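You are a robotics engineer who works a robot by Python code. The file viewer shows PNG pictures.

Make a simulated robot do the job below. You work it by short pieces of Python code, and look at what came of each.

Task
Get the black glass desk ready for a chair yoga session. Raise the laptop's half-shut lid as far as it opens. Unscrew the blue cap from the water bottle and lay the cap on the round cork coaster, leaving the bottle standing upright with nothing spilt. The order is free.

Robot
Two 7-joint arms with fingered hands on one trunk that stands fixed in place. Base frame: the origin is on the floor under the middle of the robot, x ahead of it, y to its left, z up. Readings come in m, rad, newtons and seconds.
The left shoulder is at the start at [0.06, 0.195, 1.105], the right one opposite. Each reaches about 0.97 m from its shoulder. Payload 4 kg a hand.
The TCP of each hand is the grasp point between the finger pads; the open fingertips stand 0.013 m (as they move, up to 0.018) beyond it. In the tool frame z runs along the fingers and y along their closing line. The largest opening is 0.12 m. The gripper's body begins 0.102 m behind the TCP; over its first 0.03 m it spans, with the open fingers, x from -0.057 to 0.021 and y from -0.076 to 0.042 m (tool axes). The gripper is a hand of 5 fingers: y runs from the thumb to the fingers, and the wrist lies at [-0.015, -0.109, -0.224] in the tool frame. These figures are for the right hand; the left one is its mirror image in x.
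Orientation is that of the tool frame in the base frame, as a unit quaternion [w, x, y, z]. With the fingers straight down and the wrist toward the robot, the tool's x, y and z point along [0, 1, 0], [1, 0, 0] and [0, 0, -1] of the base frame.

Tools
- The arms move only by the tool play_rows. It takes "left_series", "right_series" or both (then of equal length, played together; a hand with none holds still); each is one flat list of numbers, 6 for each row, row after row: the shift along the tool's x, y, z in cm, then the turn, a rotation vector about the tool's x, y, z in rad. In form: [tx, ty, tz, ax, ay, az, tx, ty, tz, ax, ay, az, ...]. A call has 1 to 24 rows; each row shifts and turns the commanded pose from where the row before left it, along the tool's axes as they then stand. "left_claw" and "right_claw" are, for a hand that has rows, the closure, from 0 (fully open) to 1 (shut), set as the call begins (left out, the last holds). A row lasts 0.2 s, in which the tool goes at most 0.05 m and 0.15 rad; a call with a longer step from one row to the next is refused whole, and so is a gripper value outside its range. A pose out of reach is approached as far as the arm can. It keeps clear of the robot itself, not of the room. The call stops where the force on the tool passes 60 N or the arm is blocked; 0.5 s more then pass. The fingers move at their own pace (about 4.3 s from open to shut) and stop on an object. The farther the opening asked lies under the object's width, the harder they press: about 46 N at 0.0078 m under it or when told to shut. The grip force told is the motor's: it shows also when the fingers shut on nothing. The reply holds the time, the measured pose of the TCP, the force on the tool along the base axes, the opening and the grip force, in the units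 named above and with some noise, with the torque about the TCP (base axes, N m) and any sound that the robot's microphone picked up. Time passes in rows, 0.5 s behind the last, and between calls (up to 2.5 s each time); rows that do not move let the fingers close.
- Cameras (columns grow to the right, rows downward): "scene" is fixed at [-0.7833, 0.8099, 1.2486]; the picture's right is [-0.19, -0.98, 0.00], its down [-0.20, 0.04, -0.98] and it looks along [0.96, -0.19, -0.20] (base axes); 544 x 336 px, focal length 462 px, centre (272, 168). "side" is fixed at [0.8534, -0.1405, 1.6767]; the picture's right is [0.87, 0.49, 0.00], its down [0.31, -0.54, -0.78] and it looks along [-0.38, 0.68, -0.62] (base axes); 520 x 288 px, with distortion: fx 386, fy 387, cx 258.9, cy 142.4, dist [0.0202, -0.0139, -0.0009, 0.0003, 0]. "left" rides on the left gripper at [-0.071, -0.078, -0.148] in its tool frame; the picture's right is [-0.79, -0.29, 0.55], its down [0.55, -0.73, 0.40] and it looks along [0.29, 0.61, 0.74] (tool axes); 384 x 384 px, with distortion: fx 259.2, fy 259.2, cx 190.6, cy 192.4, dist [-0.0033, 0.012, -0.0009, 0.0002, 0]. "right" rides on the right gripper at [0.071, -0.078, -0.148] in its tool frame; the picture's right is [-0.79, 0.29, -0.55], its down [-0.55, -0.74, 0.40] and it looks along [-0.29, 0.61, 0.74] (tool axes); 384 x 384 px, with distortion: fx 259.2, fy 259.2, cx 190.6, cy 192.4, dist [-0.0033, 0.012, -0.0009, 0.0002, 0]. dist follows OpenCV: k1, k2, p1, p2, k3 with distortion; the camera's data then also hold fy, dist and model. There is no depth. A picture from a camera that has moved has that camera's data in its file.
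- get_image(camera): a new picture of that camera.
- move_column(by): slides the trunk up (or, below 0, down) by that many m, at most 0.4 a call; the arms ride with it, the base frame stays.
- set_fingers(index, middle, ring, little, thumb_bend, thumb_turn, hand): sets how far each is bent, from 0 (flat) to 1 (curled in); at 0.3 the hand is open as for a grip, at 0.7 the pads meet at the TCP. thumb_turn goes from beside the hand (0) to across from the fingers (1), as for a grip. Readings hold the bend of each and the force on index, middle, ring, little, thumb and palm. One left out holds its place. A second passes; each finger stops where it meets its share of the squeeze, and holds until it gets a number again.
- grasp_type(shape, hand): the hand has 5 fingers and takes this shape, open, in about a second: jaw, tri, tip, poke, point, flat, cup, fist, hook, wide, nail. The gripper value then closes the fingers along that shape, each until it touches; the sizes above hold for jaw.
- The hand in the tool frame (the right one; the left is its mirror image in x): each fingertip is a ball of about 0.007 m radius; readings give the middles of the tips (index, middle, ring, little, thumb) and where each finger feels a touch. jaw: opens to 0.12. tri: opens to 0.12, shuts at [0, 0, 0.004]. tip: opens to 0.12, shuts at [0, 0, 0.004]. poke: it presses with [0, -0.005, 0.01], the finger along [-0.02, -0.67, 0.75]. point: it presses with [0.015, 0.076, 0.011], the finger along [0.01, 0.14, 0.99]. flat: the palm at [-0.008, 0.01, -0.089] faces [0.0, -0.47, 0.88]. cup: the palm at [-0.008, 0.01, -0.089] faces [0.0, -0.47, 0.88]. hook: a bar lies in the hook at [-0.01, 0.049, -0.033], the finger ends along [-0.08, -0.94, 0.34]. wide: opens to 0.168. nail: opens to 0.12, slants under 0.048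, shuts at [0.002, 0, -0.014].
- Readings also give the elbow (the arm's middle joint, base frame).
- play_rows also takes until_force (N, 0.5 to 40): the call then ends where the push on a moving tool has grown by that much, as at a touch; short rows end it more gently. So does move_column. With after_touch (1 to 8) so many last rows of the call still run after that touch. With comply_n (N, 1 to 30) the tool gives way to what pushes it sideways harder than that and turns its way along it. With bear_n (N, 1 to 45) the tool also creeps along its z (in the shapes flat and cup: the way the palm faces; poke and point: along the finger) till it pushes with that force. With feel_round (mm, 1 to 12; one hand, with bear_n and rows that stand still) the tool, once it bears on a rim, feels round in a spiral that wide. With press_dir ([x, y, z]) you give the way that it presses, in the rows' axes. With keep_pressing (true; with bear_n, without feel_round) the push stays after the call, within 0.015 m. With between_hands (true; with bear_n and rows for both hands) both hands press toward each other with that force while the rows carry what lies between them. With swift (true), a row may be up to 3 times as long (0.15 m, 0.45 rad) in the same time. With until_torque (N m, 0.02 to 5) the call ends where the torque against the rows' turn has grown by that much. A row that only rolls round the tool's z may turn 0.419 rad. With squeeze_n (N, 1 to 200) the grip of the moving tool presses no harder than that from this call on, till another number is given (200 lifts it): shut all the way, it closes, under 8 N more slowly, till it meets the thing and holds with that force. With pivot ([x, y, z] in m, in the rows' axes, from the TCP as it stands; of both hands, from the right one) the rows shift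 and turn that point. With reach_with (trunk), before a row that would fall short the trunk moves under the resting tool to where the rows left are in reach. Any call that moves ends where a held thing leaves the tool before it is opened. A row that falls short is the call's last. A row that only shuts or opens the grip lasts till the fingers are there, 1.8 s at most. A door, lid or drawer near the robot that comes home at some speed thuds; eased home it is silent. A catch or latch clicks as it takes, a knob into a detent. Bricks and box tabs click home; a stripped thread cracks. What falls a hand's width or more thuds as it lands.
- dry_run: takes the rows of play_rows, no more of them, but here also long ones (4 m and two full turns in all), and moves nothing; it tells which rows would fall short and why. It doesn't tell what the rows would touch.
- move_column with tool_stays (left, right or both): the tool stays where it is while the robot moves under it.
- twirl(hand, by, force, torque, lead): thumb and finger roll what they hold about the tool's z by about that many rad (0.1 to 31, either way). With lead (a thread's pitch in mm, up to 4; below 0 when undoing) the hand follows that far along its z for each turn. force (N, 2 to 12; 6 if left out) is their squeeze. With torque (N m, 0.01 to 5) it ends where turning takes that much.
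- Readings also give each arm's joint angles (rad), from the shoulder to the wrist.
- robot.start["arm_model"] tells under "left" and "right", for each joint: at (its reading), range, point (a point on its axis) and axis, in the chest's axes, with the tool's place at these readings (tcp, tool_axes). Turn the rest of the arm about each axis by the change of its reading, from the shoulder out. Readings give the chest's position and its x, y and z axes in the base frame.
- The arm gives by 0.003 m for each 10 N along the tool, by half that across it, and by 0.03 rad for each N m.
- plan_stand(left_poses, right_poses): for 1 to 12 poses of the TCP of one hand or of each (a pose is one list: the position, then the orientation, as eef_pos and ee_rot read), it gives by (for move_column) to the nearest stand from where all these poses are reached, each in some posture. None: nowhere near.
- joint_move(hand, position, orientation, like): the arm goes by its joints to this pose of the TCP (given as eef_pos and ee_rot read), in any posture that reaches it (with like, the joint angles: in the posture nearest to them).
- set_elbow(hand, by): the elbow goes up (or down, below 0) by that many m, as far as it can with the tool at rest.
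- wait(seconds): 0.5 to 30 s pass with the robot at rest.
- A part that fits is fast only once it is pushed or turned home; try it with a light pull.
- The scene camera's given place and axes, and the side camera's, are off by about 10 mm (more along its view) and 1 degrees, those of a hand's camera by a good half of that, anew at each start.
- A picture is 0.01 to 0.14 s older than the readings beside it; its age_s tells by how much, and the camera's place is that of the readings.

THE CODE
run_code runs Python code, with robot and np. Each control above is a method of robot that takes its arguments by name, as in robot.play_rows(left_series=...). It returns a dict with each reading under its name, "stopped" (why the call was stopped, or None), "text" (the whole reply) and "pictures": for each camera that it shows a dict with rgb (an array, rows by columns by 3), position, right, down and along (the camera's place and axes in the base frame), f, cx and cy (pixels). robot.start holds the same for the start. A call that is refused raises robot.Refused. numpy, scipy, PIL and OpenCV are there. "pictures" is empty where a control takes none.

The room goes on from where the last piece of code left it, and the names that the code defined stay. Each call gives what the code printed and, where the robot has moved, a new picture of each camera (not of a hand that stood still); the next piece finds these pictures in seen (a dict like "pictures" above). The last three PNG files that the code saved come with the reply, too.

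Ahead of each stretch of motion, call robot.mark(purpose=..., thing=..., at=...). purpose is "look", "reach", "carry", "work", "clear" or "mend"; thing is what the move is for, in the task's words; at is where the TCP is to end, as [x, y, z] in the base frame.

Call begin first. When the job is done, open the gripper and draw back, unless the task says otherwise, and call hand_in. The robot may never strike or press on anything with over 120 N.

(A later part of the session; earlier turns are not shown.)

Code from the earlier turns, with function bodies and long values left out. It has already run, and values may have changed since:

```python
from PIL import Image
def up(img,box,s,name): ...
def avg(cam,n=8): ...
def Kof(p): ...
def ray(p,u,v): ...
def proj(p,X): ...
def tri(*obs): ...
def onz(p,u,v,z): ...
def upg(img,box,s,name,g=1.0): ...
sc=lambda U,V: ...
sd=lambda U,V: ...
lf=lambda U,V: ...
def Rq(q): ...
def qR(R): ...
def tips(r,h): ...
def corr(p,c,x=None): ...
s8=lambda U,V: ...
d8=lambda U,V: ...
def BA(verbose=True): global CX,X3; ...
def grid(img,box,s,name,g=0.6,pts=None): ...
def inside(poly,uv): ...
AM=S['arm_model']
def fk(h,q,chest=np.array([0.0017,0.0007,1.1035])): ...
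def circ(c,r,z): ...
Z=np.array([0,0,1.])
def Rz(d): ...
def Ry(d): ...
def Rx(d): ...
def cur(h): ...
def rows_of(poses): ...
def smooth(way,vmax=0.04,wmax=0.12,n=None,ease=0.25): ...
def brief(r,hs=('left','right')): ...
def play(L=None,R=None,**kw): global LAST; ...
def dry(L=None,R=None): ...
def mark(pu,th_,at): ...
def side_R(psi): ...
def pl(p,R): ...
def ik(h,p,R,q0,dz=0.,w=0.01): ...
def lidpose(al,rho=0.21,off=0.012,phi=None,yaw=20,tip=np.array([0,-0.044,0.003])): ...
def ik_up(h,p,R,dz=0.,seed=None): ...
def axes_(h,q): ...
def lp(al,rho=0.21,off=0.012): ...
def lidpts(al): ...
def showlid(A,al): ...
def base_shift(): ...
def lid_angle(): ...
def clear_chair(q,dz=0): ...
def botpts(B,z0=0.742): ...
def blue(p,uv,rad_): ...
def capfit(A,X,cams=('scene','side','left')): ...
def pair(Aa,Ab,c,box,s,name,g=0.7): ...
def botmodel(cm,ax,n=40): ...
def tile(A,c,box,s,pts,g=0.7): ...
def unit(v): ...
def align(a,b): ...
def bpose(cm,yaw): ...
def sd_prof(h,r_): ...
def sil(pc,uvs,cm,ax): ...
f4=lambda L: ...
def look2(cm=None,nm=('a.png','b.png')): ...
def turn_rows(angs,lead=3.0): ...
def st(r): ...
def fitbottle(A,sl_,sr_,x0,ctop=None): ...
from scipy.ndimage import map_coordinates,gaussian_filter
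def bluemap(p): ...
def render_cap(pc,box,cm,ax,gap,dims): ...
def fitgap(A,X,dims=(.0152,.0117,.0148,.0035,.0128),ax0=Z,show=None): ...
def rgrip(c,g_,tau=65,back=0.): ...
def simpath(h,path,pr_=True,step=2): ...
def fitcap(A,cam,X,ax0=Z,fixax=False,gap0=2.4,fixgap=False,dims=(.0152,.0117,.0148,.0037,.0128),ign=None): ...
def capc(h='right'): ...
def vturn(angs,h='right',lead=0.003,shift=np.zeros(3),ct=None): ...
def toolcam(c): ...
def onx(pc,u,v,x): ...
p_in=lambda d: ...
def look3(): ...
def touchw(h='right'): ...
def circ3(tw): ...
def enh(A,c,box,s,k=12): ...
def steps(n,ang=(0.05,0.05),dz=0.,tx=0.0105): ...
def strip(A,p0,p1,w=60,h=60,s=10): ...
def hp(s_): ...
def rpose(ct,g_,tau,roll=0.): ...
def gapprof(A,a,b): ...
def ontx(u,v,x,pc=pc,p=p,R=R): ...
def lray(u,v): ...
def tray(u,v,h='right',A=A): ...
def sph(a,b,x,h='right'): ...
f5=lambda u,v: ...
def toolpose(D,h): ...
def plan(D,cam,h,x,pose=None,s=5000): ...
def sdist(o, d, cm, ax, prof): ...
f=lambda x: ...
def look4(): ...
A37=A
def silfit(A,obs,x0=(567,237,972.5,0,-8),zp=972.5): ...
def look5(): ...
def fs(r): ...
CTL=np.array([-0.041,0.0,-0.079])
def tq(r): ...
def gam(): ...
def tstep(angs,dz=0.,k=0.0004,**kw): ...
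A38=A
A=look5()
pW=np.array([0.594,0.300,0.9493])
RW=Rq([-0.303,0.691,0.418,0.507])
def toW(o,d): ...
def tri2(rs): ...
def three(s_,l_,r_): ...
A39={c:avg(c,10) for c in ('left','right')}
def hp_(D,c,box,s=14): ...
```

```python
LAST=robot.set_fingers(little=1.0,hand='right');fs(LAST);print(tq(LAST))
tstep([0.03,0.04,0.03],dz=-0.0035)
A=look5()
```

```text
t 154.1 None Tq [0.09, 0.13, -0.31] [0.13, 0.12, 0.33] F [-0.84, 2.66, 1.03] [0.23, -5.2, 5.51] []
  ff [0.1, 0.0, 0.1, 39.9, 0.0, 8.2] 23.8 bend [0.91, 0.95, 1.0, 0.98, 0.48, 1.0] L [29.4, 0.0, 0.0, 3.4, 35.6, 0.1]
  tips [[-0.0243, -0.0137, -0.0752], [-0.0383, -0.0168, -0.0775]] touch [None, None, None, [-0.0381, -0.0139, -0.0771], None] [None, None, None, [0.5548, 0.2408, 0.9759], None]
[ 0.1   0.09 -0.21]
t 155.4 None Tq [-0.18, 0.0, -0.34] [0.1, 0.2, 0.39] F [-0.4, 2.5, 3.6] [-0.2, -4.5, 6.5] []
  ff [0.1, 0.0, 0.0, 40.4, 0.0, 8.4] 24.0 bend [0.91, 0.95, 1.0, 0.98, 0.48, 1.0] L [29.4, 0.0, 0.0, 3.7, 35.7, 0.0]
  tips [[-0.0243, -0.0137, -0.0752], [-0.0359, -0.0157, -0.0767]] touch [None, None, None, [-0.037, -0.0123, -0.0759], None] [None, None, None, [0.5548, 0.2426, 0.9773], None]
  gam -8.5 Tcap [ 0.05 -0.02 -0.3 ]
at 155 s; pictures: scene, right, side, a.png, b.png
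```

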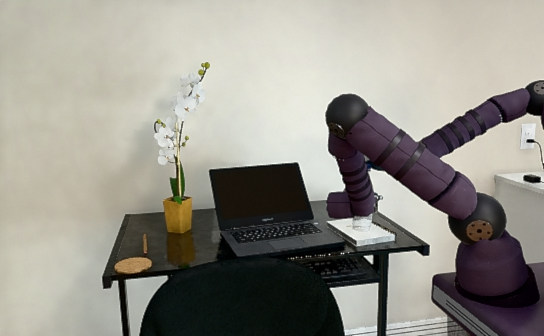

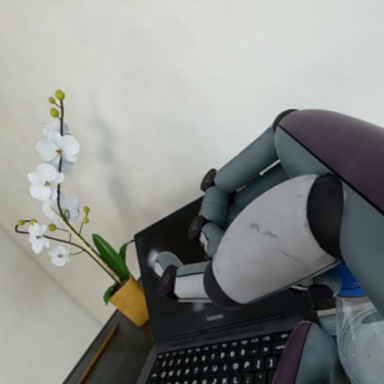

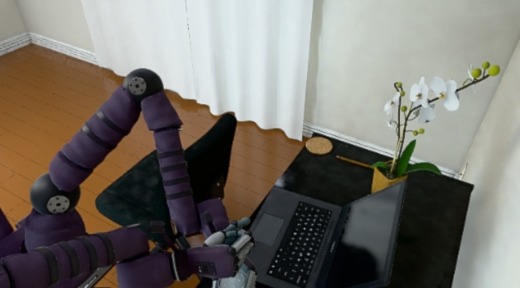

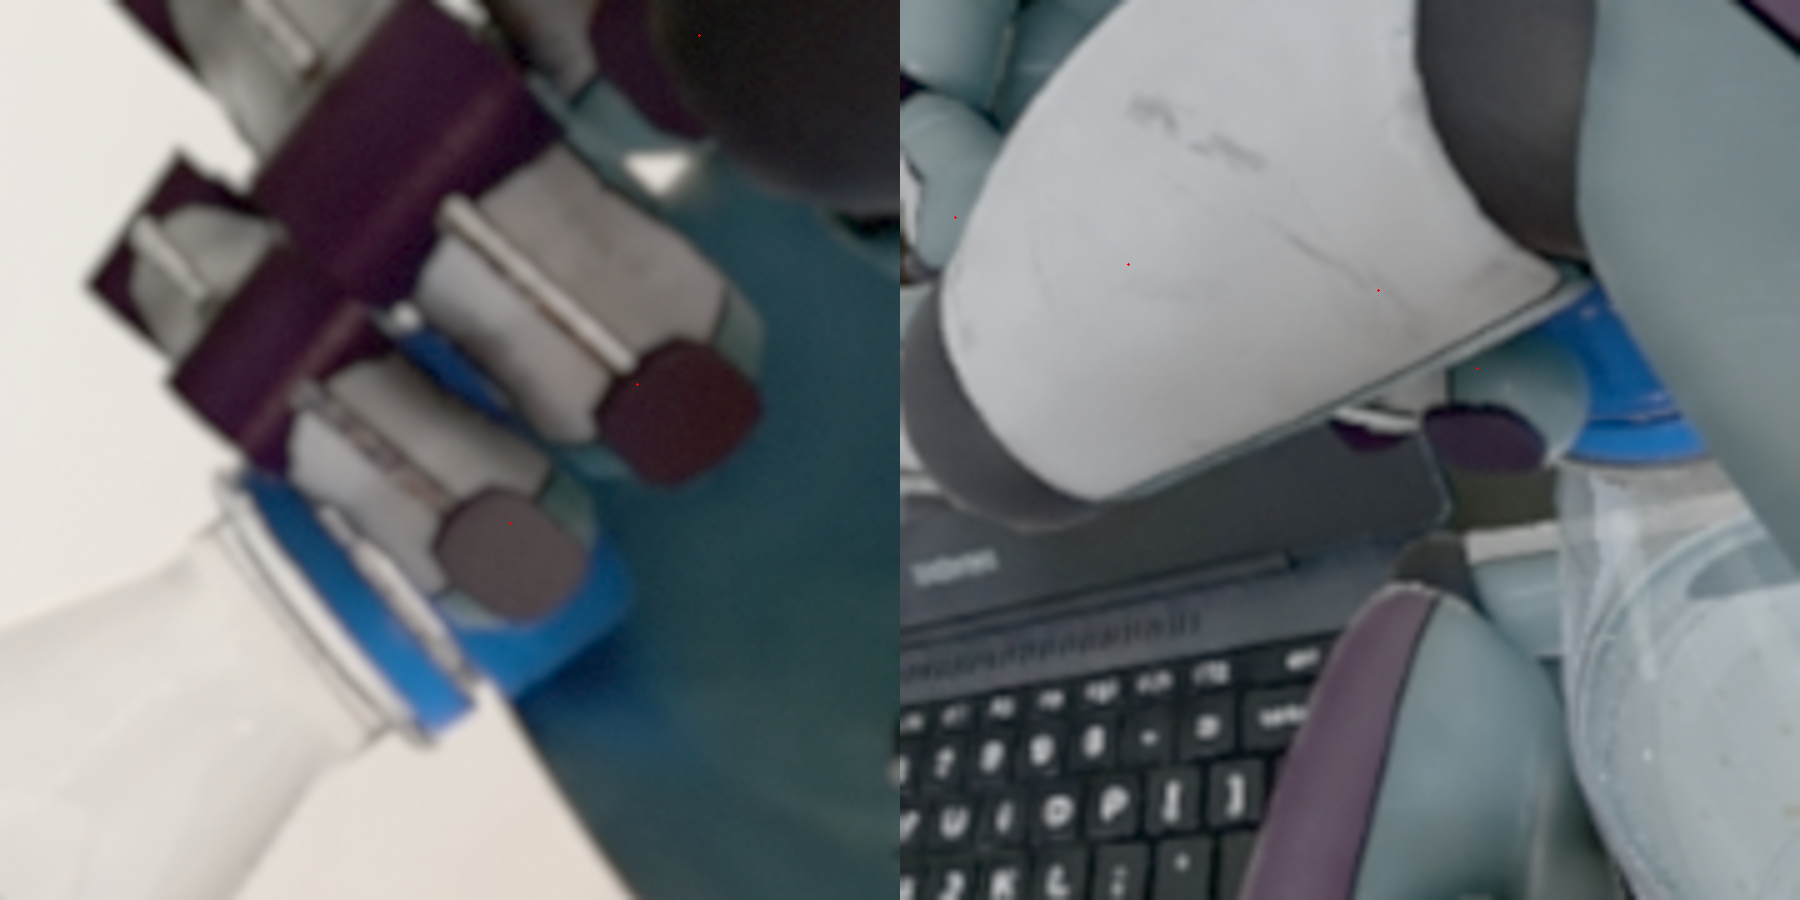

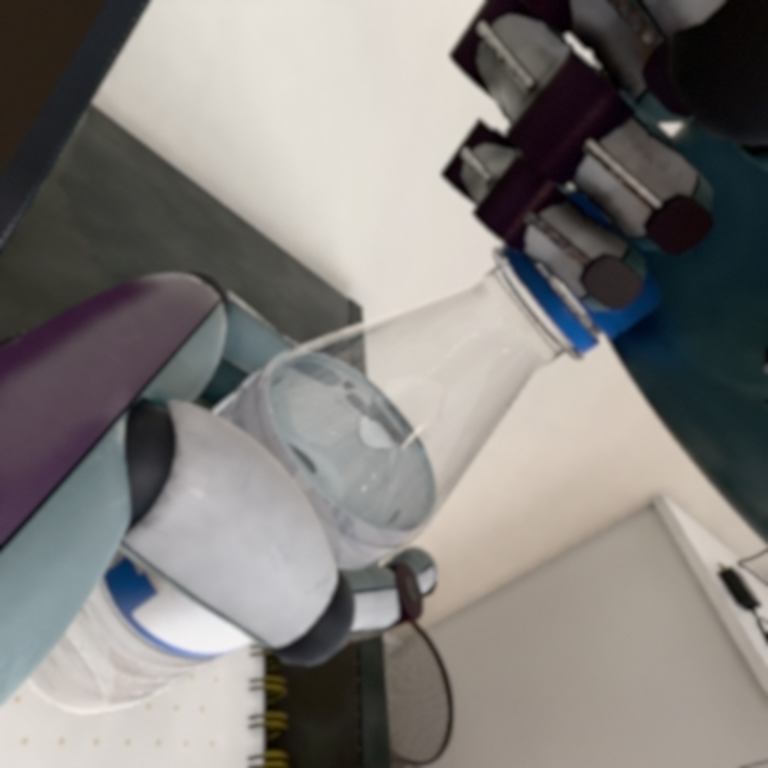

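```python
angs=[0.1]+[0.145]*5+[0.09]
pa=vturn(angs,ct=CTL,lead=0.003,shift=np.array([-0.0005,0.0015,0]));d=dry(R=pa);print(d)
print(corr(A['left'],'left')['position'])
if d.startswith('every'):
    r=play(R=pa);fs(r);print('gam',gam(),tq(r))
A=look5()
```

```text
every row is in reach
right fingertips at the last pose, as now bent (base frame): [[0.525, 0.242, 1.008], [0.535, 0.238, 0.997], [0.552, 0.23, 0.985], [0.554, 0.227, 0.973], [0.489, 0.283, 1.003]]
[0.4664 0.3067 0.977 ]
t 157.7 None Tq [0.04, -0.17, -0.36] [0.08, 0.34, 0.37] F [-1.6, 1.9, 2.8] [0.8, -2.4, 5.9] []
  ff [0.0, 0.0, 0.1, 40.5, 0.1, 11.5] 26.0 bend [0.91, 0.95, 1.0, 0.98, 0.48, 1.0] L [31.2, 0.0, 0.0, 2.8, 35.4, 0.0]
  tips [[-0.0243, -0.0137, -0.0752], [-0.0359, -0.0157, -0.0767]] touch [None, None, None, [-0.0367, -0.0131, -0.076], None] [None, None, None, [0.5537, 0.2316, 0.974], None]
gam 43.8 [ 0.13 -0.03 -0.4 ]
at 158 s; pictures: scene, right, side, a.png, b.png
```

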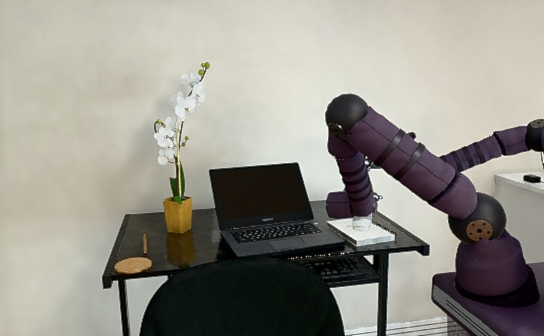

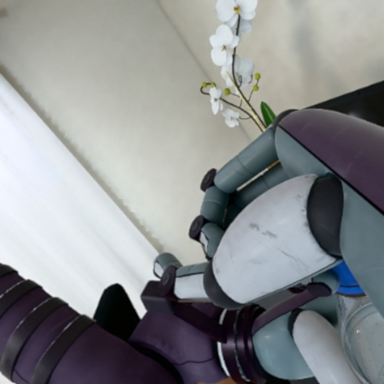

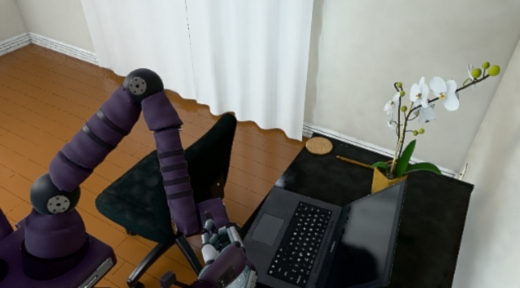

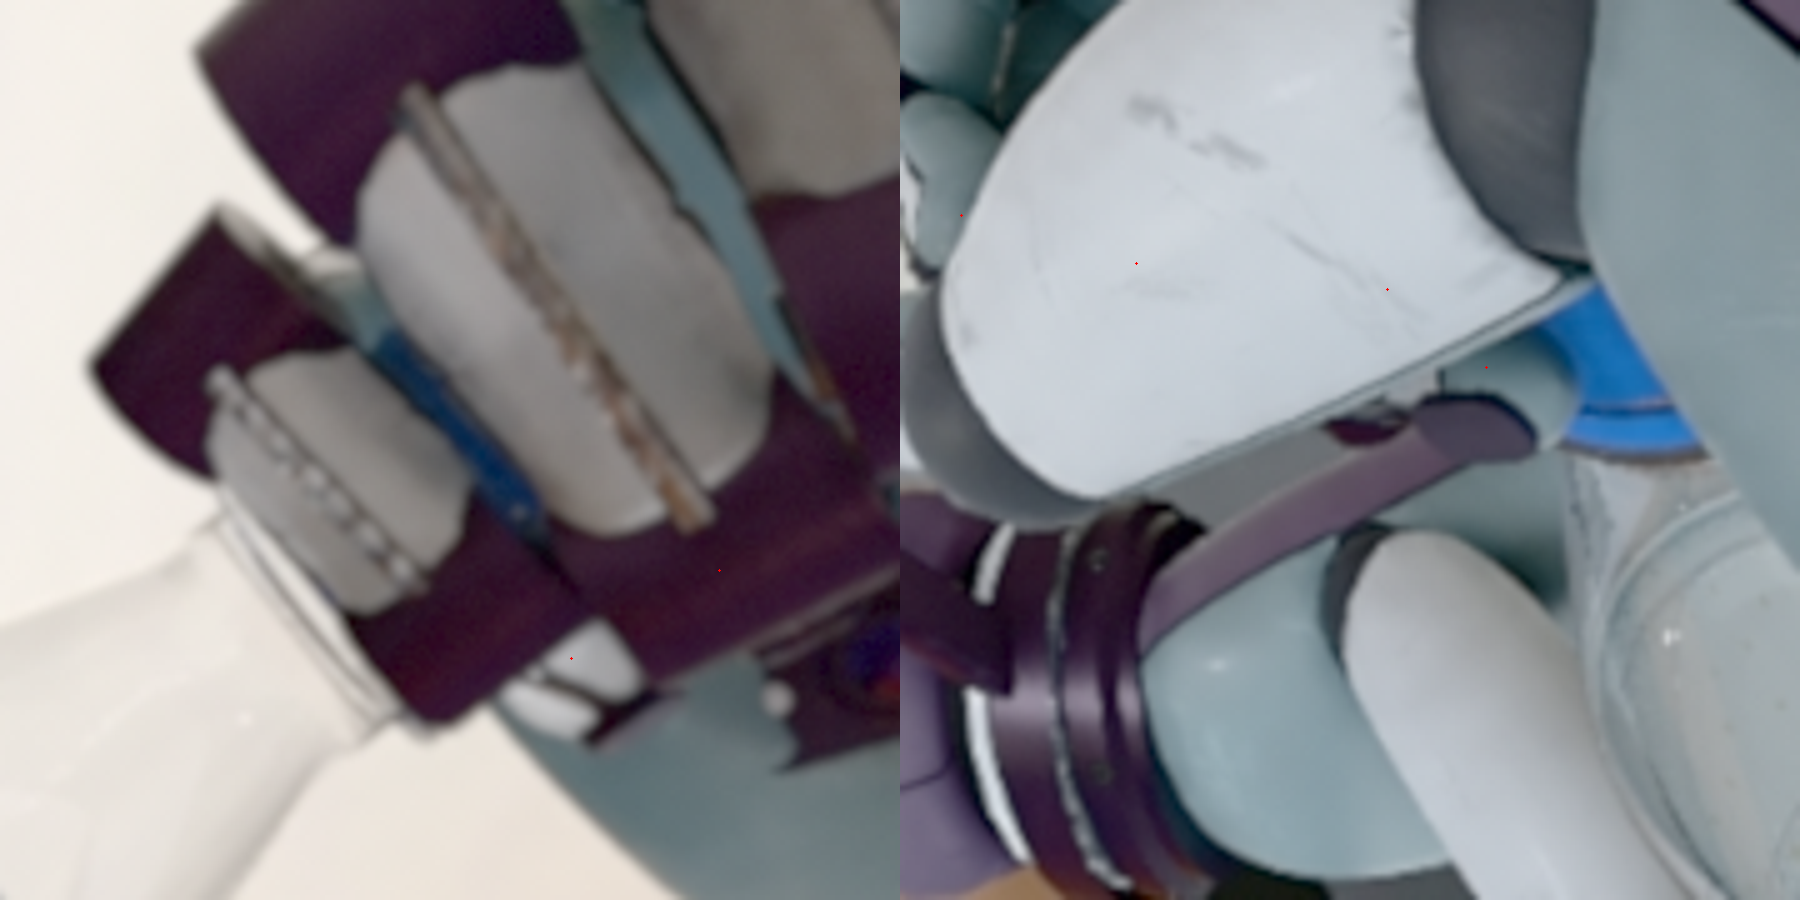

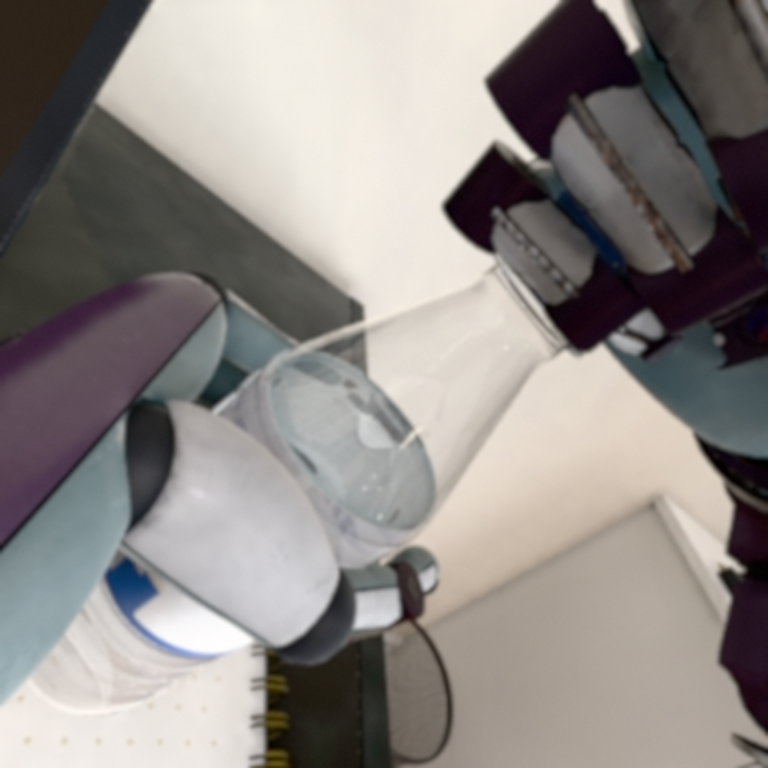

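```python
p,R=cur('right');cg=p+R@CTL;print(cg);cg=np.array([0.5672,0.2375,0.9752])
CT3=np.array([-0.001,-0.004,-0.0235]);G1=-12
def mk():
    p,R=cur('right')
    return smooth([(p,R),(p+Z*0.024+R@[0,0,-0.001],R),rpose([-0.073,-0.008,-0.055],32,81,-12),rpose([-0.066,-0.005,0.0],12,74,-5),rpose([-0.03,-0.004,0.0],-4,68,-1),rpose([0.001,-0.004,-0.018],G1,66)],vmax=0.02,wmax=0.11)
pa=mk();print(len(pa));simpath('right',pa,True,3)
for p_,R_ in pa: print((R_.T@(cg-p_)).round(3),(R_.T@Z).round(2))
d=dry(R=pa);print(d)
```

```text
[0.5658 0.2389 0.9738]
17
0 [0.5   0.291 1.003] [ 0.08  1.11  0.76  1.63 -2.03 -0.69  2.04] 0.0 [ 0.39 -0.24  1.07]
3 [0.5   0.291 1.025] [ 0.07  1.08  0.76  1.62 -2.03 -0.7   2.09] 0.0 [ 0.38 -0.24  1.09]
6 [0.533 0.287 1.039] [ 0.18  1.    0.96  1.8  -1.6  -0.3   1.76] 0.0 [ 0.37 -0.28  1.1 ]
9 [0.562 0.256 1.039] [-0.11  0.63  0.61  1.9  -0.73 -0.33  1.34] 0.0 [ 0.29 -0.24  1.22]
12 [0.571 0.249 1.006] [-0.7   0.54  0.04  1.91  0.04 -0.34  1.  ] 0.0 [ 0.22 -0.16  1.26]
15 [0.574 0.252 0.969] [-0.96  0.62 -0.21  1.89  0.38 -0.39  0.87] 0.0 [ 0.2  -0.11  1.26]
16 [0.574 0.252 0.967] [-0.97  0.63 -0.22  1.89  0.4  -0.39  0.86] 0.0 [ 0.2  -0.11  1.26]
[-0.04   0.    -0.081] [ 0.95  0.27 -0.13]
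[-0.042 -0.    -0.081] [ 0.95  0.27 -0.13]
[-0.049 -0.002 -0.08 ] [ 0.95  0.27 -0.13]
[-0.061 -0.006 -0.077] [ 0.95  0.27 -0.13]
[-0.07  -0.007 -0.068] [ 0.96  0.25 -0.14]
[-0.073 -0.008 -0.059] [ 0.96  0.22 -0.15]
[-0.073 -0.007 -0.048] [ 0.97  0.18 -0.17]
[-0.071 -0.006 -0.031] [ 0.97  0.15 -0.2 ]
[-0.069 -0.005 -0.014] [ 0.96  0.12 -0.24]
[-0.066 -0.005 -0.001] [ 0.96  0.09 -0.27]
[-0.061 -0.005  0.004] [ 0.95  0.06 -0.3 ]
[-0.049 -0.004  0.004] [ 0.94  0.04 -0.34]
[-0.033 -0.004  0.001] [ 0.93  0.02 -0.37]
[-0.018 -0.004 -0.006] [ 0.92  0.01 -0.39]
[-0.007 -0.004 -0.012] [ 0.92  0.   -0.4 ]
[-0.001 -0.004 -0.017] [ 0.91  0.   -0.41]
[ 0.001 -0.004 -0.018] [ 0.91 -0.   -0.41]
every row is in reach
right fingertips at the last pose, as now bent (base frame): [[0.552, 0.21, 0.991], [0.55, 0.198, 0.982], [0.548, 0.177, 0.975], [0.544, 0.171, 0.964], [0.564, 0.26, 0.969]]
at 158 s; pictures: scene, side
```

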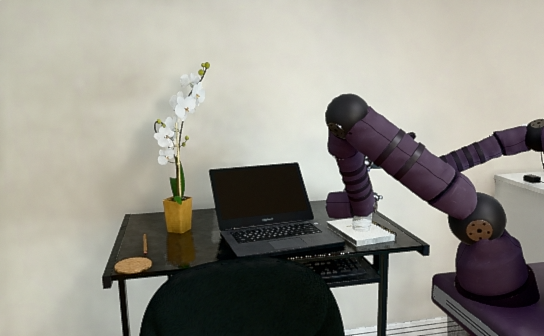

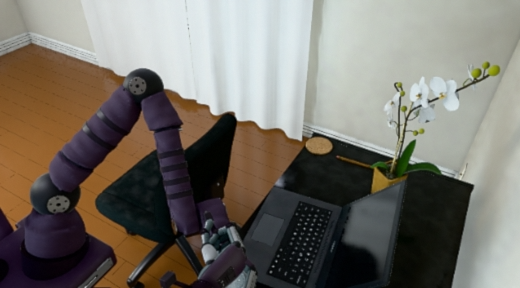

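```python
mark('mend','blue cap',rpose(CT3,G1,66)[0])
LAST=robot.set_fingers(little=0.9,index=0.55,middle=1.0,thumb_bend=0.5,hand='right');fs(LAST)
if LAST['right_finger forces'][3]<2:
    p,R=cur('right')
    pa=smooth([(p,R),(p+Z*0.024+R@[0,0,-0.001],R),rpose([-0.073,-0.008,-0.055],32,81,-12),rpose([-0.064,-0.005,0.003],8,73,-4)],vmax=0.02,wmax=0.11)
    r=play(R=pa);brief(r)
A={c:avg(c,6) for c in ('left','right','side','scene')};A40=A
m0=botmodel(cg-0.003*Z,Z)
Image.fromarray(np.hstack([tile(A,'left',(224,60,384,220),5,m0,.55),tile(A,'right',(170,210,330,370),5,m0,.6)])).save('a.png')
Image.fromarray(np.hstack([tile(A,'left',(0,184,200,384),3,m0,.9),tile(A,'scene',(335,195,395,245),12,m0,1.2)])).save('b.png')
```

```text
t 159.1 None Tq [-0.05, -0.07, 0.0] [-0.01, 0.23, 0.0] F [-0.27, 0.49, 1.76] [-0.45, -0.91, 5.32] []
  ff [0.1, 0.0, 0.8, 0.0, 0.0, 0.7] 0.5 bend [0.66, 1.0, 1.0, 0.9, 0.49, 1.0] L [29.5, 0.1, 0.0, 3.9, 36.4, 0.1]
  tips [[-0.0232, -0.0118, -0.076], [-0.0357, -0.0212, -0.0593]] touch [None, None, [-0.0288, -0.0114, -0.0745], None, None] [None, None, [0.5536, 0.2325, 0.9819], None, None]
t 160.7 stopped stopped in row 3 (right hand): the held thing left the tool; the commanded pose is now the measured one
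  left {'eef_pos': [0.5857, 0.1939, 0.8703], 'ee_rot': [0.507, 0.45, 0.625, -0.387], 'wrist_force': [2.1, -0.7, 0.9], 'torque': [-0.09, -0.17, -0.09], 'grip_width': 0.008, 'finger_force': 30.1, 'bend': [0.71, 0.74, 0.71, 0.63, 0.63, 1.0], 'finger forces': [27.4, 0.1, 0.1, 4.6, 32.7, 0.0], 'fingertips': [[-0.0065, 0.0008, 0.004], [0.0103, -0.0076, -0.0015], [0.0254, 0.0026, -0.002], [0.0413, 0.0213, -0.0167], [0.0025, -0.0235, 0.0034]], 'touch': [[-0.0101, 0.0268, -0.051], None, None, [0.0428, 0.0241, -0.0246], [-0.0004, -0.0322, -0.0476]], 'joint angles': [1.054, 0.508, 0.724, 2.337, -1.136, -0.724, 1.398], 'elbow': [0.1765, 0.4431, 1.1765]}
  right {'eef_pos': [0.5019, 0.2903, 1.0174], 'ee_rot': [-0.567, 0.196, 0.725, 0.339], 'wrist_force': [0.0, 0.6, -1.6], 'torque': [0.04, -0.02, 0.01], 'grip_width': 0.0528, 'finger_force': 0.0, 'bend': [0.55, 1.0, 1.0, 0.9, 0.5, 1.0], 'finger forces': [0.0, 0.1, 0.0, 0.0, 0.0, 0.1], 'fingertips': [[0.0059, 0.0284, 0.0045], [-0.0083, -0.0108, -0.0678], [-0.0235, -0.0134, -0.0747], [-0.0373, -0.0192, -0.0588], [0.0008, -0.0381, 0.0042]], 'joint angles': [0.077, 1.086, 0.754, 1.625, -2.028, -0.707, 2.073], 'elbow': [0.3859, -0.2445, 1.0846]}
   {"right joints allow a turn about the tool's z of": [0.698, -1.396], 'chest position': [0.0015, -0.0, 0.9505], 'stopped in row 3 (right hand)': 'the held thing left the tool; the commanded pose is now the measured one'} | clock: 160.7 | stopped in row 3 (right hand): the held thing left the tool; the commanded pose is now the measured one
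at 161 s; pictures: scene, right, side, a.png, b.png
```

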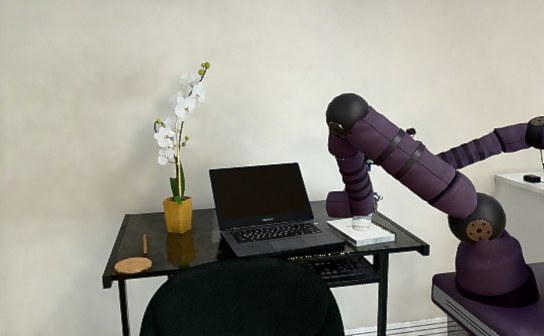

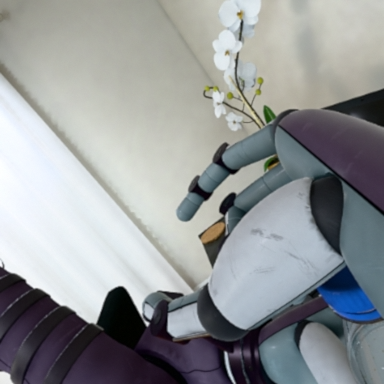

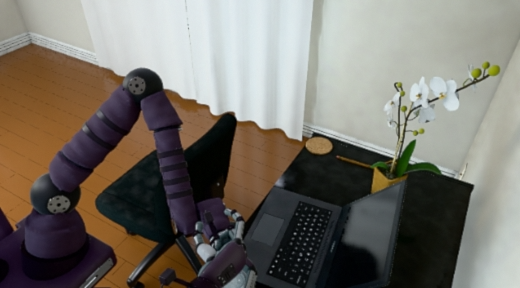

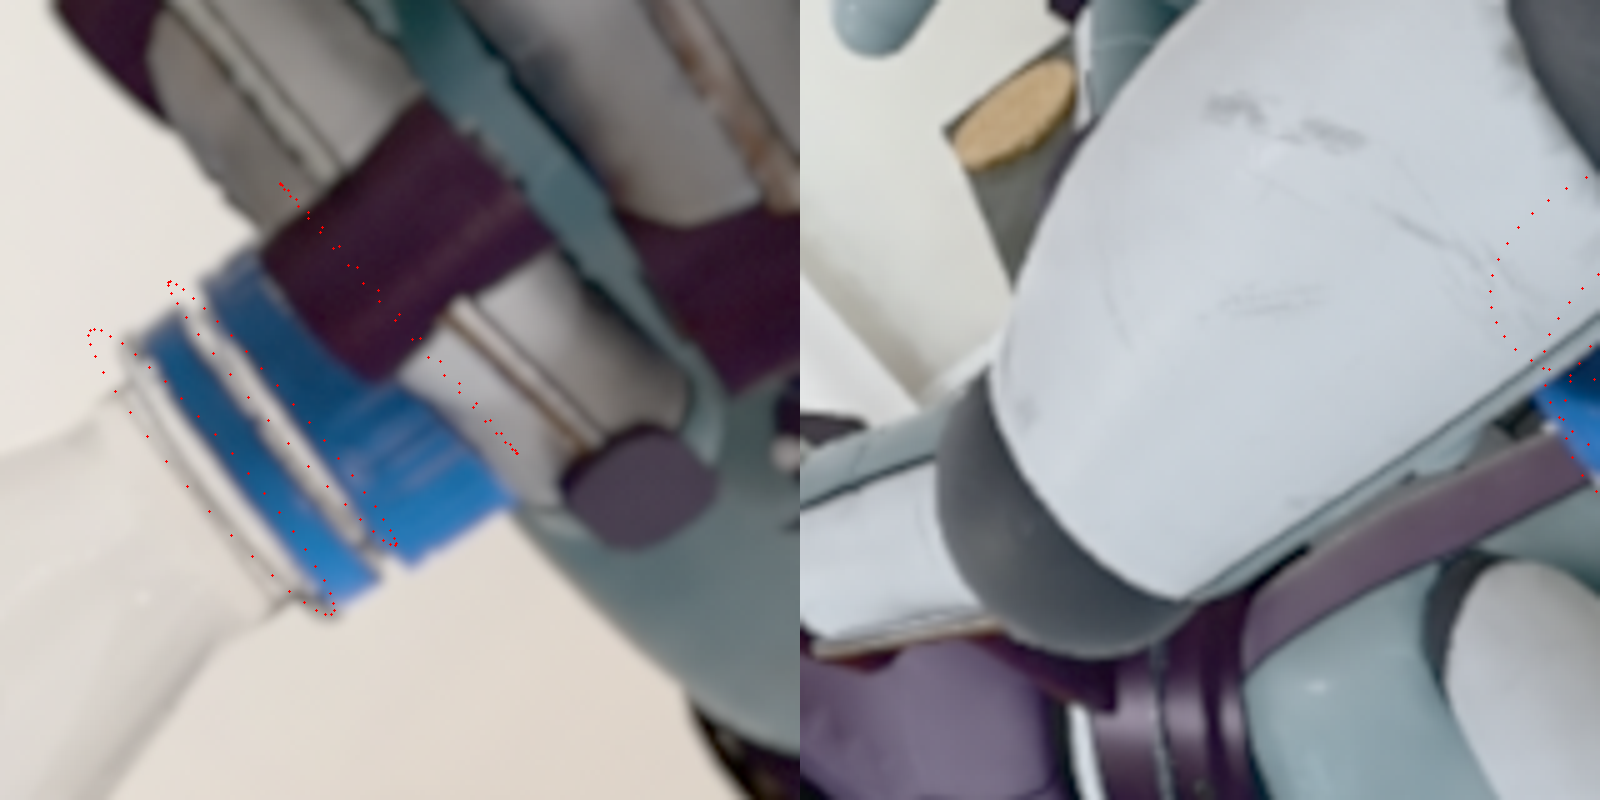

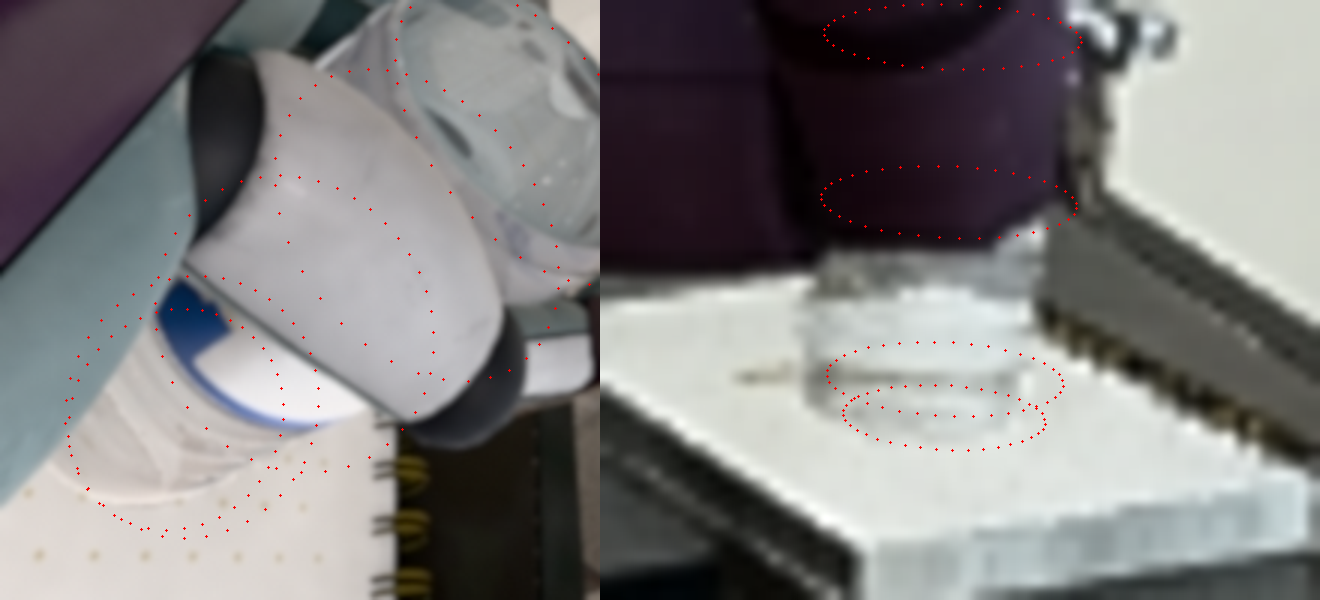

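```python
obs=[('left',224+u/5,60+v/5) for u,v in [(225,260),(460,538),(120,335),(335,617)]]+[('right',170+(u-800)/5,210+v/5) for u,v in [(1540,402)]]+[('left',u/3,184+v/3) for u,v in [(50,462),(95,497),(160,505),(225,482)]]+[('scene',335+(u-600)/12,195+v/12) for u,v in [(816,270),(805,370),(1048,260),(1030,350)]]
cm40,ax40=silfit(A,obs);p,R=cur('right');print(cm40,ax40,cm40-0.2093*ax40,R.T@(cm40+0.003*ax40-p),R.T@ax40)
p,R=cur('left');print(R.T@(cm40-0.09*ax40-p),R.T@ax40)
gapprof(A,(224+120/5,60+335/5),(224+335/5,60+617/5));gapprof(A37,(247,124.4),(292,179.6))
Image.fromarray(np.clip(np.hstack([strip(A37,(247,124.4),(292,179.6)),strip(A,(248,127),(291,183.4))])*1.2,0,255).astype(np.uint8)).save('a.png')
print(AM['left'] if isinstance(AM,dict) else AM)
```

```text
[ 0.4  0.6 -0.3 -0.6  0.   0.7  0.5 -0.5 -1.2 -2.3 -1.5  0.2 -0.3 -0.7]
[0.5662 0.236  0.9712] [-0.03   -0.0568  0.9979] [0.5725 0.2478 0.7623] [-0.0538 -0.0065 -0.0776] [ 0.9667  0.2092 -0.1471]
[-0.0015 -0.0024 -0.0512] [-0.9873 -0.0728 -0.1411]
170 [127 207 251 306] | 210 [120 208 249 306] | 250 [104 209 251 308] | 
170 [210 249 309] | 210 [211 247 310] | 250 [212 251 311] | 
{'at': [0.30718, -0.51836, -0.14172, 2.10399, -0.06894, 0.82938, -0.54751], 'range': [[-2.25147, 2.25147], [-1.46608, 2.05949], [-2.56563, 2.56563], [0.03491, 2.56563], [-2.86234, 2.86234], [-2.00713, 2.00713], [-3.00197, 3.00197]], 'point': [[0.0592, 0.1368, -0.1557], [0.0591, 0.1937, 0.0005], [0.0091, 0.2102, 0.0921], [-0.0783, 0.2691, 0.3183], [0.0241, 0.328, 0.3346], [0.2159, 0.4758, 0.276], [0.258, 0.4759, 0.2201]], 'axis': [[-0.0008, 0.3421, 0.9397], [-0.3021, 0.8957, -0.3263], [0.473, -0.1564, -0.8671], [-0.4159, 0.8279, -0.3762], [-0.9093, -0.3843, 0.1595], [-0.4158, 0.8541, -0.3125], [-0.6021, -0.001, 0.7984]], 'slides': [False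, False, False, False, False, False, False], 'tcp': [0.3246, 0.4611, 0.0523], 'tool_axes': [[-0.0003, 1.0, 0.0011], [1.0, 0.0003, 0.0004], [0.0004, 0.0011, -1.0]]}
at 161 s; pictures: a.png
```

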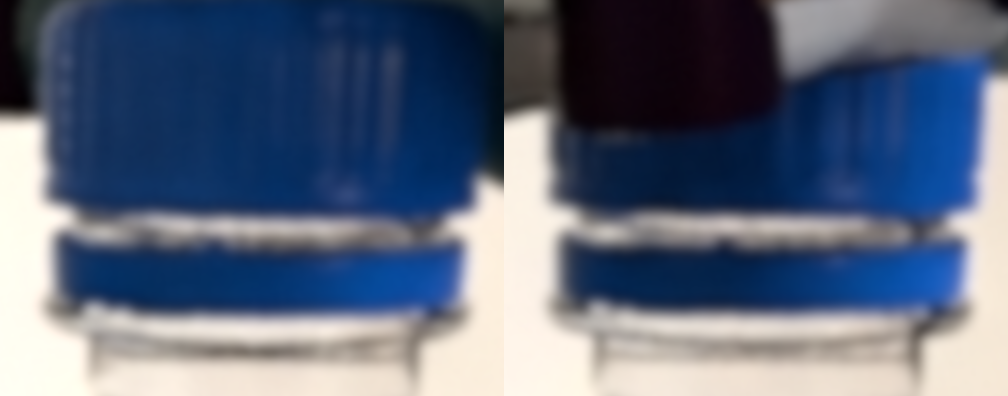

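```python
b0=cm40-0.2093*ax40;E=b0+0.027*unit(ax40*[1,1,0]);E[2]=0.762
Q=align(ax40,Z);pL_,RL_=cur('left');g_=cm40-0.09*ax40
tgtL=(pL_+(E+Q@(g_-E)-g_)-Z*0.0015,RL_)
cg=E+Q@(cm40+0.003*ax40-E);cg[2]=0.9745;print(cg,tgtL[0]-pL_)
p,R=cur('right');cg_=cg.copy();cg=cm40+0.003*ax40+0.5*(cg_-cm40-0.003*ax40)
w1=rpose([-0.074,-0.008,-0.055],32,81,-12);cg=cg_
pa=smooth([(p,R),(p+Z*0.013,R),w1,rpose([-0.066,-0.005,0.003],10,74,-5),rpose([-0.03,-0.004,0.003],-4,68,-1),rpose([0.004,-0.004,-0.010],G1,66)],vmax=0.02,wmax=0.11)
Lp=[cur('left')]*5+smooth([cur('left'),tgtL],n=4)
d=dry(L=Lp,R=pa);print(len(pa),d)
if d.startswith('every'):
    r=play(L=Lp,R=pa);brief(r)
A={c:avg(c,6) for c in ('left','right','side','scene')};A41=A
m0=botmodel(cg-0.003*Z,Z)
Image.fromarray(np.hstack([tile(A,'left',(224,60,384,220),5,m0,.55),tile(A,'right',(150,170,310,330),5,m0,.6)])).save('a.png')
Image.fromarray(np.hstack([tile(A,'left',(0,184,200,384),3,m0,.9),tile(A,'scene',(340,195,380,245),12,m0,1.2),tile(A,'side',(208,235,258,285),12,m0,.6)])).save('b.png')
```

```text
[0.5725 0.2478 0.9745] [ 0.0036  0.0067 -0.003 ]
17 every row is in reach
left fingertips at the last pose, as now bent (base frame): [[0.592, 0.197, 0.871], [0.582, 0.202, 0.857], [0.59, 0.209, 0.841], [0.603, 0.231, 0.827], [0.569, 0.193, 0.864]]
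right fingertips at the last pose, as now bent (base frame): [[0.608, 0.254, 0.97], [0.554, 0.191, 0.986], [0.549, 0.179, 0.975], [0.545, 0.19, 0.956], [0.542, 0.265, 0.966]]
t 164.6 stopped None
  left {'eef_pos': [0.59, 0.2003, 0.8713], 'ee_rot': [0.506, 0.452, 0.625, -0.386], 'wrist_force': [1.7, -1.0, 10.8], 'torque': [0.22, -0.32, -0.14], 'grip_width': 0.0107, 'finger_force': 30.0, 'bend': [0.72, 0.74, 0.71, 0.64, 0.63, 1.0], 'finger forces': [30.5, 0.1, 0.0, 3.0, 38.3, 0.0], 'fingertips': [[-0.0021, -0.0005, 0.0028], [0.0103, -0.0076, -0.0015], [0.0273, 0.0036, -0.0019], [0.0432, 0.0217, -0.0169], [0.0012, -0.023, 0.0027]], 'touch': [[-0.0048, 0.0267, -0.0512], None, None, [0.0437, 0.0212, -0.0232], [0.0008, -0.0329, -0.0472]], 'joint angles': [1.059, 0.52, 0.717, 2.314, -1.168, -0.717, 1.415], 'elbow': [0.1789, 0.4482, 1.1693]}
  right {'eef_pos': [0.5777, 0.2535, 0.9661], 'ee_rot': [-0.344, 0.65, 0.527, 0.426], 'wrist_force': [0.7, 0.7, 0.7], 'torque': [-0.01, 0.01, 0.01], 'grip_width': 0.0528, 'finger_force': 0.1, 'bend': [0.55, 1.0, 1.0, 0.9, 0.5, 1.0], 'finger forces': [0.0, 0.0, 0.0, 0.1, 0.1, 0.0], 'fingertips': [[0.0059, 0.0284, 0.0045], [-0.0083, -0.0108, -0.0678], [-0.0235, -0.0134, -0.0747], [-0.0373, -0.0192, -0.0588], [0.0012, -0.0388, 0.0044]], 'joint angles': [-0.883, 0.621, -0.127, 1.88, 0.428, -0.408, 0.787], 'elbow': [0.2146, -0.1175, 1.2652]}
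   {"left joints allow a turn about the tool's z of": [5.76, -0.524], "right joints allow a turn about the tool's z of": [2.793, -6.109], 'chest position': [0.0018, 0.0012, 0.9536]} | clock: 164.6 | chest axes: [[1.0, 0.0, -0.0012], [0.0, 1.0, -0.0012], [0.0012, 0.0012, 1.0]]
at 165 s; pictures: scene, right, left, side, a.png, b.png
```

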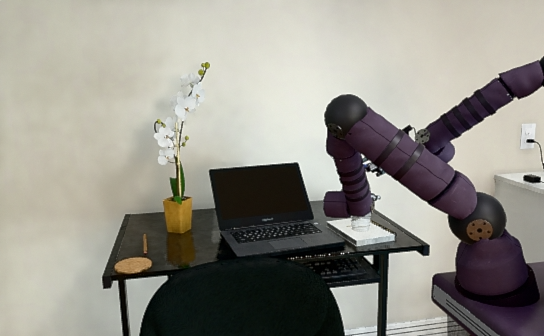

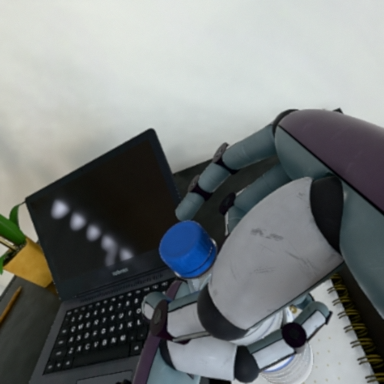

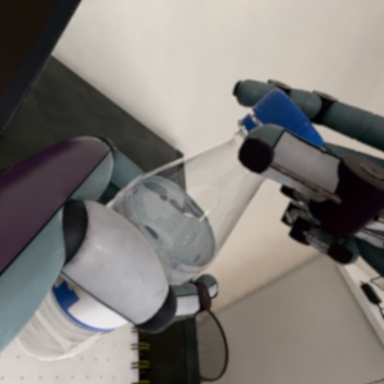

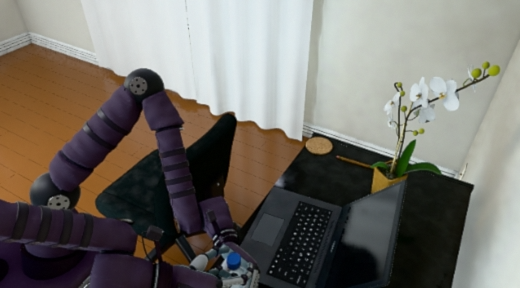

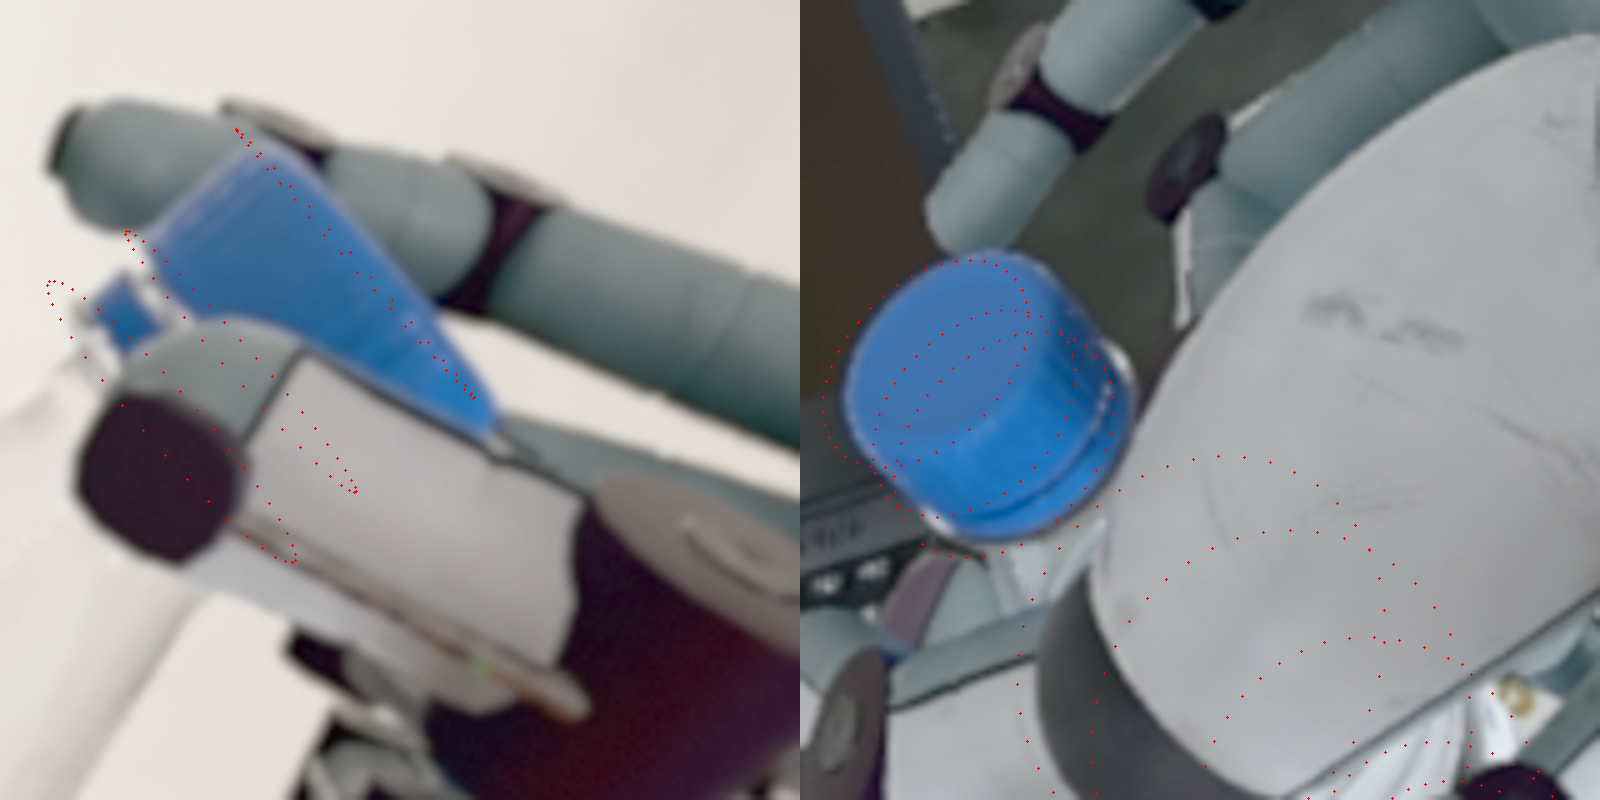

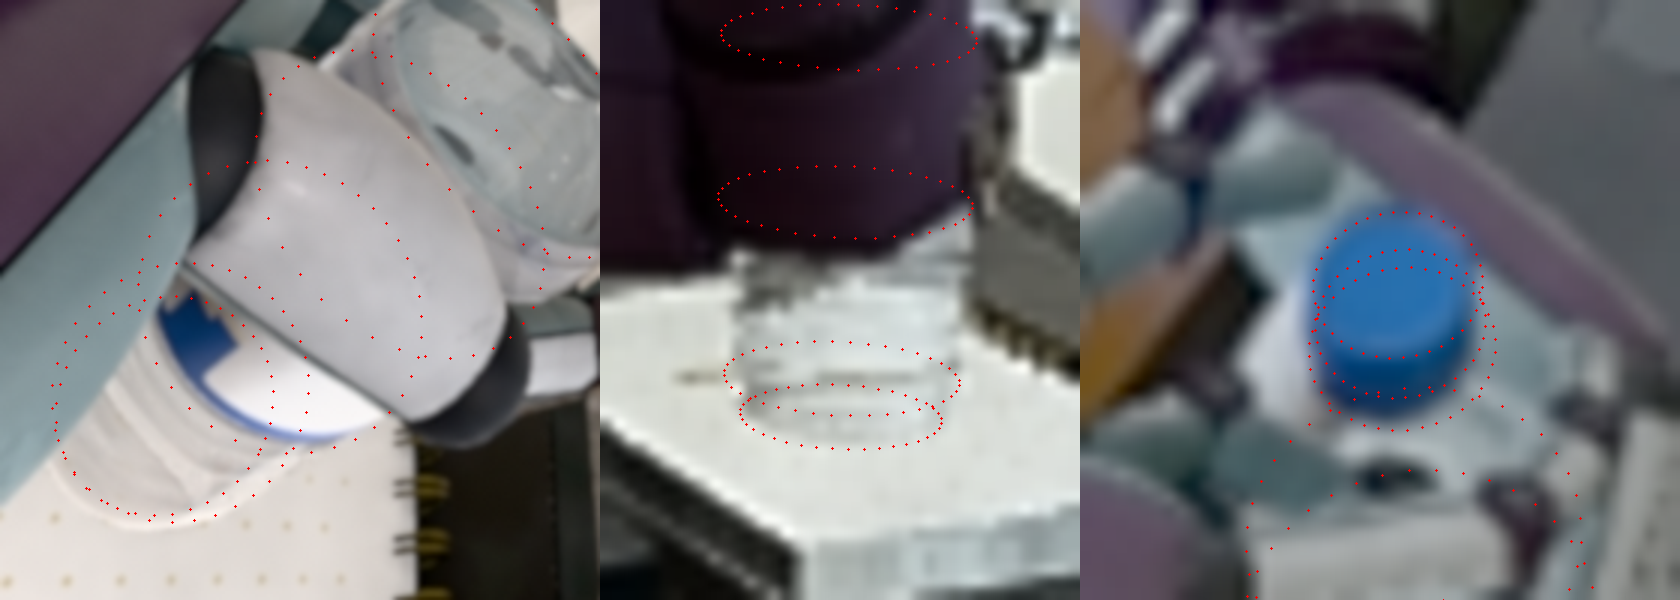

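```python
obs=[('left',224+u/5,60+v/5) for u,v in [(195,190),(498,420)]]+[('right',150+(u-800)/5,170+v/5) for u,v in [(843,390),(895,288),(985,250),(1075,305),(890,478)]]+[('left',u/3,184+v/3) for u,v in [(50,470),(95,517),(160,530),(235,505)]]+[('scene',340+(u-600)/12,195+v/12) for u,v in [(735,270),(730,370),(968,260),(958,350)]]+[('side',208+(u-1080)/12,235+v/12) for u,v in [(1310,290),(1392,202),(1474,290)]]
cm41,ax41=silfit(A,obs,(570,246,972.5,0,0));p,R=cur('right');print(cm41,ax41,R.T@(cm41+0.003*ax41-p))
cg=cm41+0.0027*ax41
if np.linalg.norm(cg-[0.571,0.2465,0.975])<0.004:
    mark('reach','blue cap',rpose(CT3,G1,66)[0])
    r=play(R=smooth([cur('right'),rpose([-0.001,-0.003,-0.0225],G1,66)],n=3));fs(r)
    LAST=robot.set_fingers(index=0.71,thumb_bend=0.65,little=1.0,hand='right')
def fs(r):
    print('t',r['clock'],r['stopped'],'Tq',r['right_torque'],r['left_torque'],'F',r.get('right_mean force') or r['right_wrist_force'],r.get('left_mean force') or r['left_wrist_force'],[(k,v) for k,v in r.items() if 'sound' in k or 'hear' in k])
    print('  ff',r['right_finger forces'],r['right_finger_force'],'bend',r['right_bend'],'L',r['left_finger forces'])
    print('  tips',[r['right_fingertips'][i] for i in (0,1,4)],'touch',r.get('right_touch'),touchw())
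fs(LAST)
def look6():
    A={c:avg(c,3) for c in ('left','right','side')};t=tips(LAST,'right')
    Image.fromarray(np.hstack([tile(A,'left',(214,60,354,200),4,t,.55),tile(A,'right',(130,170,270,310),4,t,.6),tile(A,'side',(200,232,256,288),10,t,.6)])).save('a.png');return A
A=look6()
```

```text
[ 1.   0.5 -0.3 -0.   0.   1.1  0.3  0.2  0.5 -0.2 -0.8 -1.6 -0.9 -0.2 -0.4  0.1  1.5 -0.5  0.1]
[0.573  0.2451 0.9727] [ 0.0154 -0.0287  0.9995] [ 0.0051 -0.0028 -0.0123]
t 165.8 None Tq [0.02, 0.0, 0.02] [-0.12, 0.21, 0.05] F [1.0, -0.2, -0.2] [-0.9, -0.5, 6.7] []
  ff [0.1, 0.9, 0.0, 0.0, 0.0, 0.0] 0.2 bend [0.55, 1.0, 1.0, 0.9, 0.5, 1.0] L [26.8, 0.0, 0.1, 5.9, 37.2, 0.1]
  tips [[-0.0235, -0.0134, -0.0747], [-0.0373, -0.0192, -0.0588]] touch [None, [-0.0082, -0.0027, -0.0373], None, None, None] [None, [0.5692, 0.2285, 0.9754], None, None, None]
t 167.4 None Tq [-0.05, 0.02, -0.01] [0.21, -0.06, -0.15] F [-0.38, -0.71, 0.19] [0.13, -0.31, 7.39] []
  ff [0.0, 0.4, 0.1, 0.0, 1.2, 0.0] 0.7 bend [0.71, 1.0, 1.0, 1.0, 0.67, 1.0] L [32.4, 0.0, 0.0, 1.7, 38.8, 0.1]
  tips [[0.0057, 0.005, 0.0025], [-0.0083, -0.0117, -0.0698], [0.0015, -0.0163, 0.0048]] touch [None, [-0.0061, 0.0016, -0.0348], None, None, [-0.0001, -0.0171, -0.0152]] [None, [0.5745, 0.2311, 0.9765], None, None, [0.5604, 0.2548, 0.9739]]
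at 167 s; pictures: scene, right, side, a.png
```

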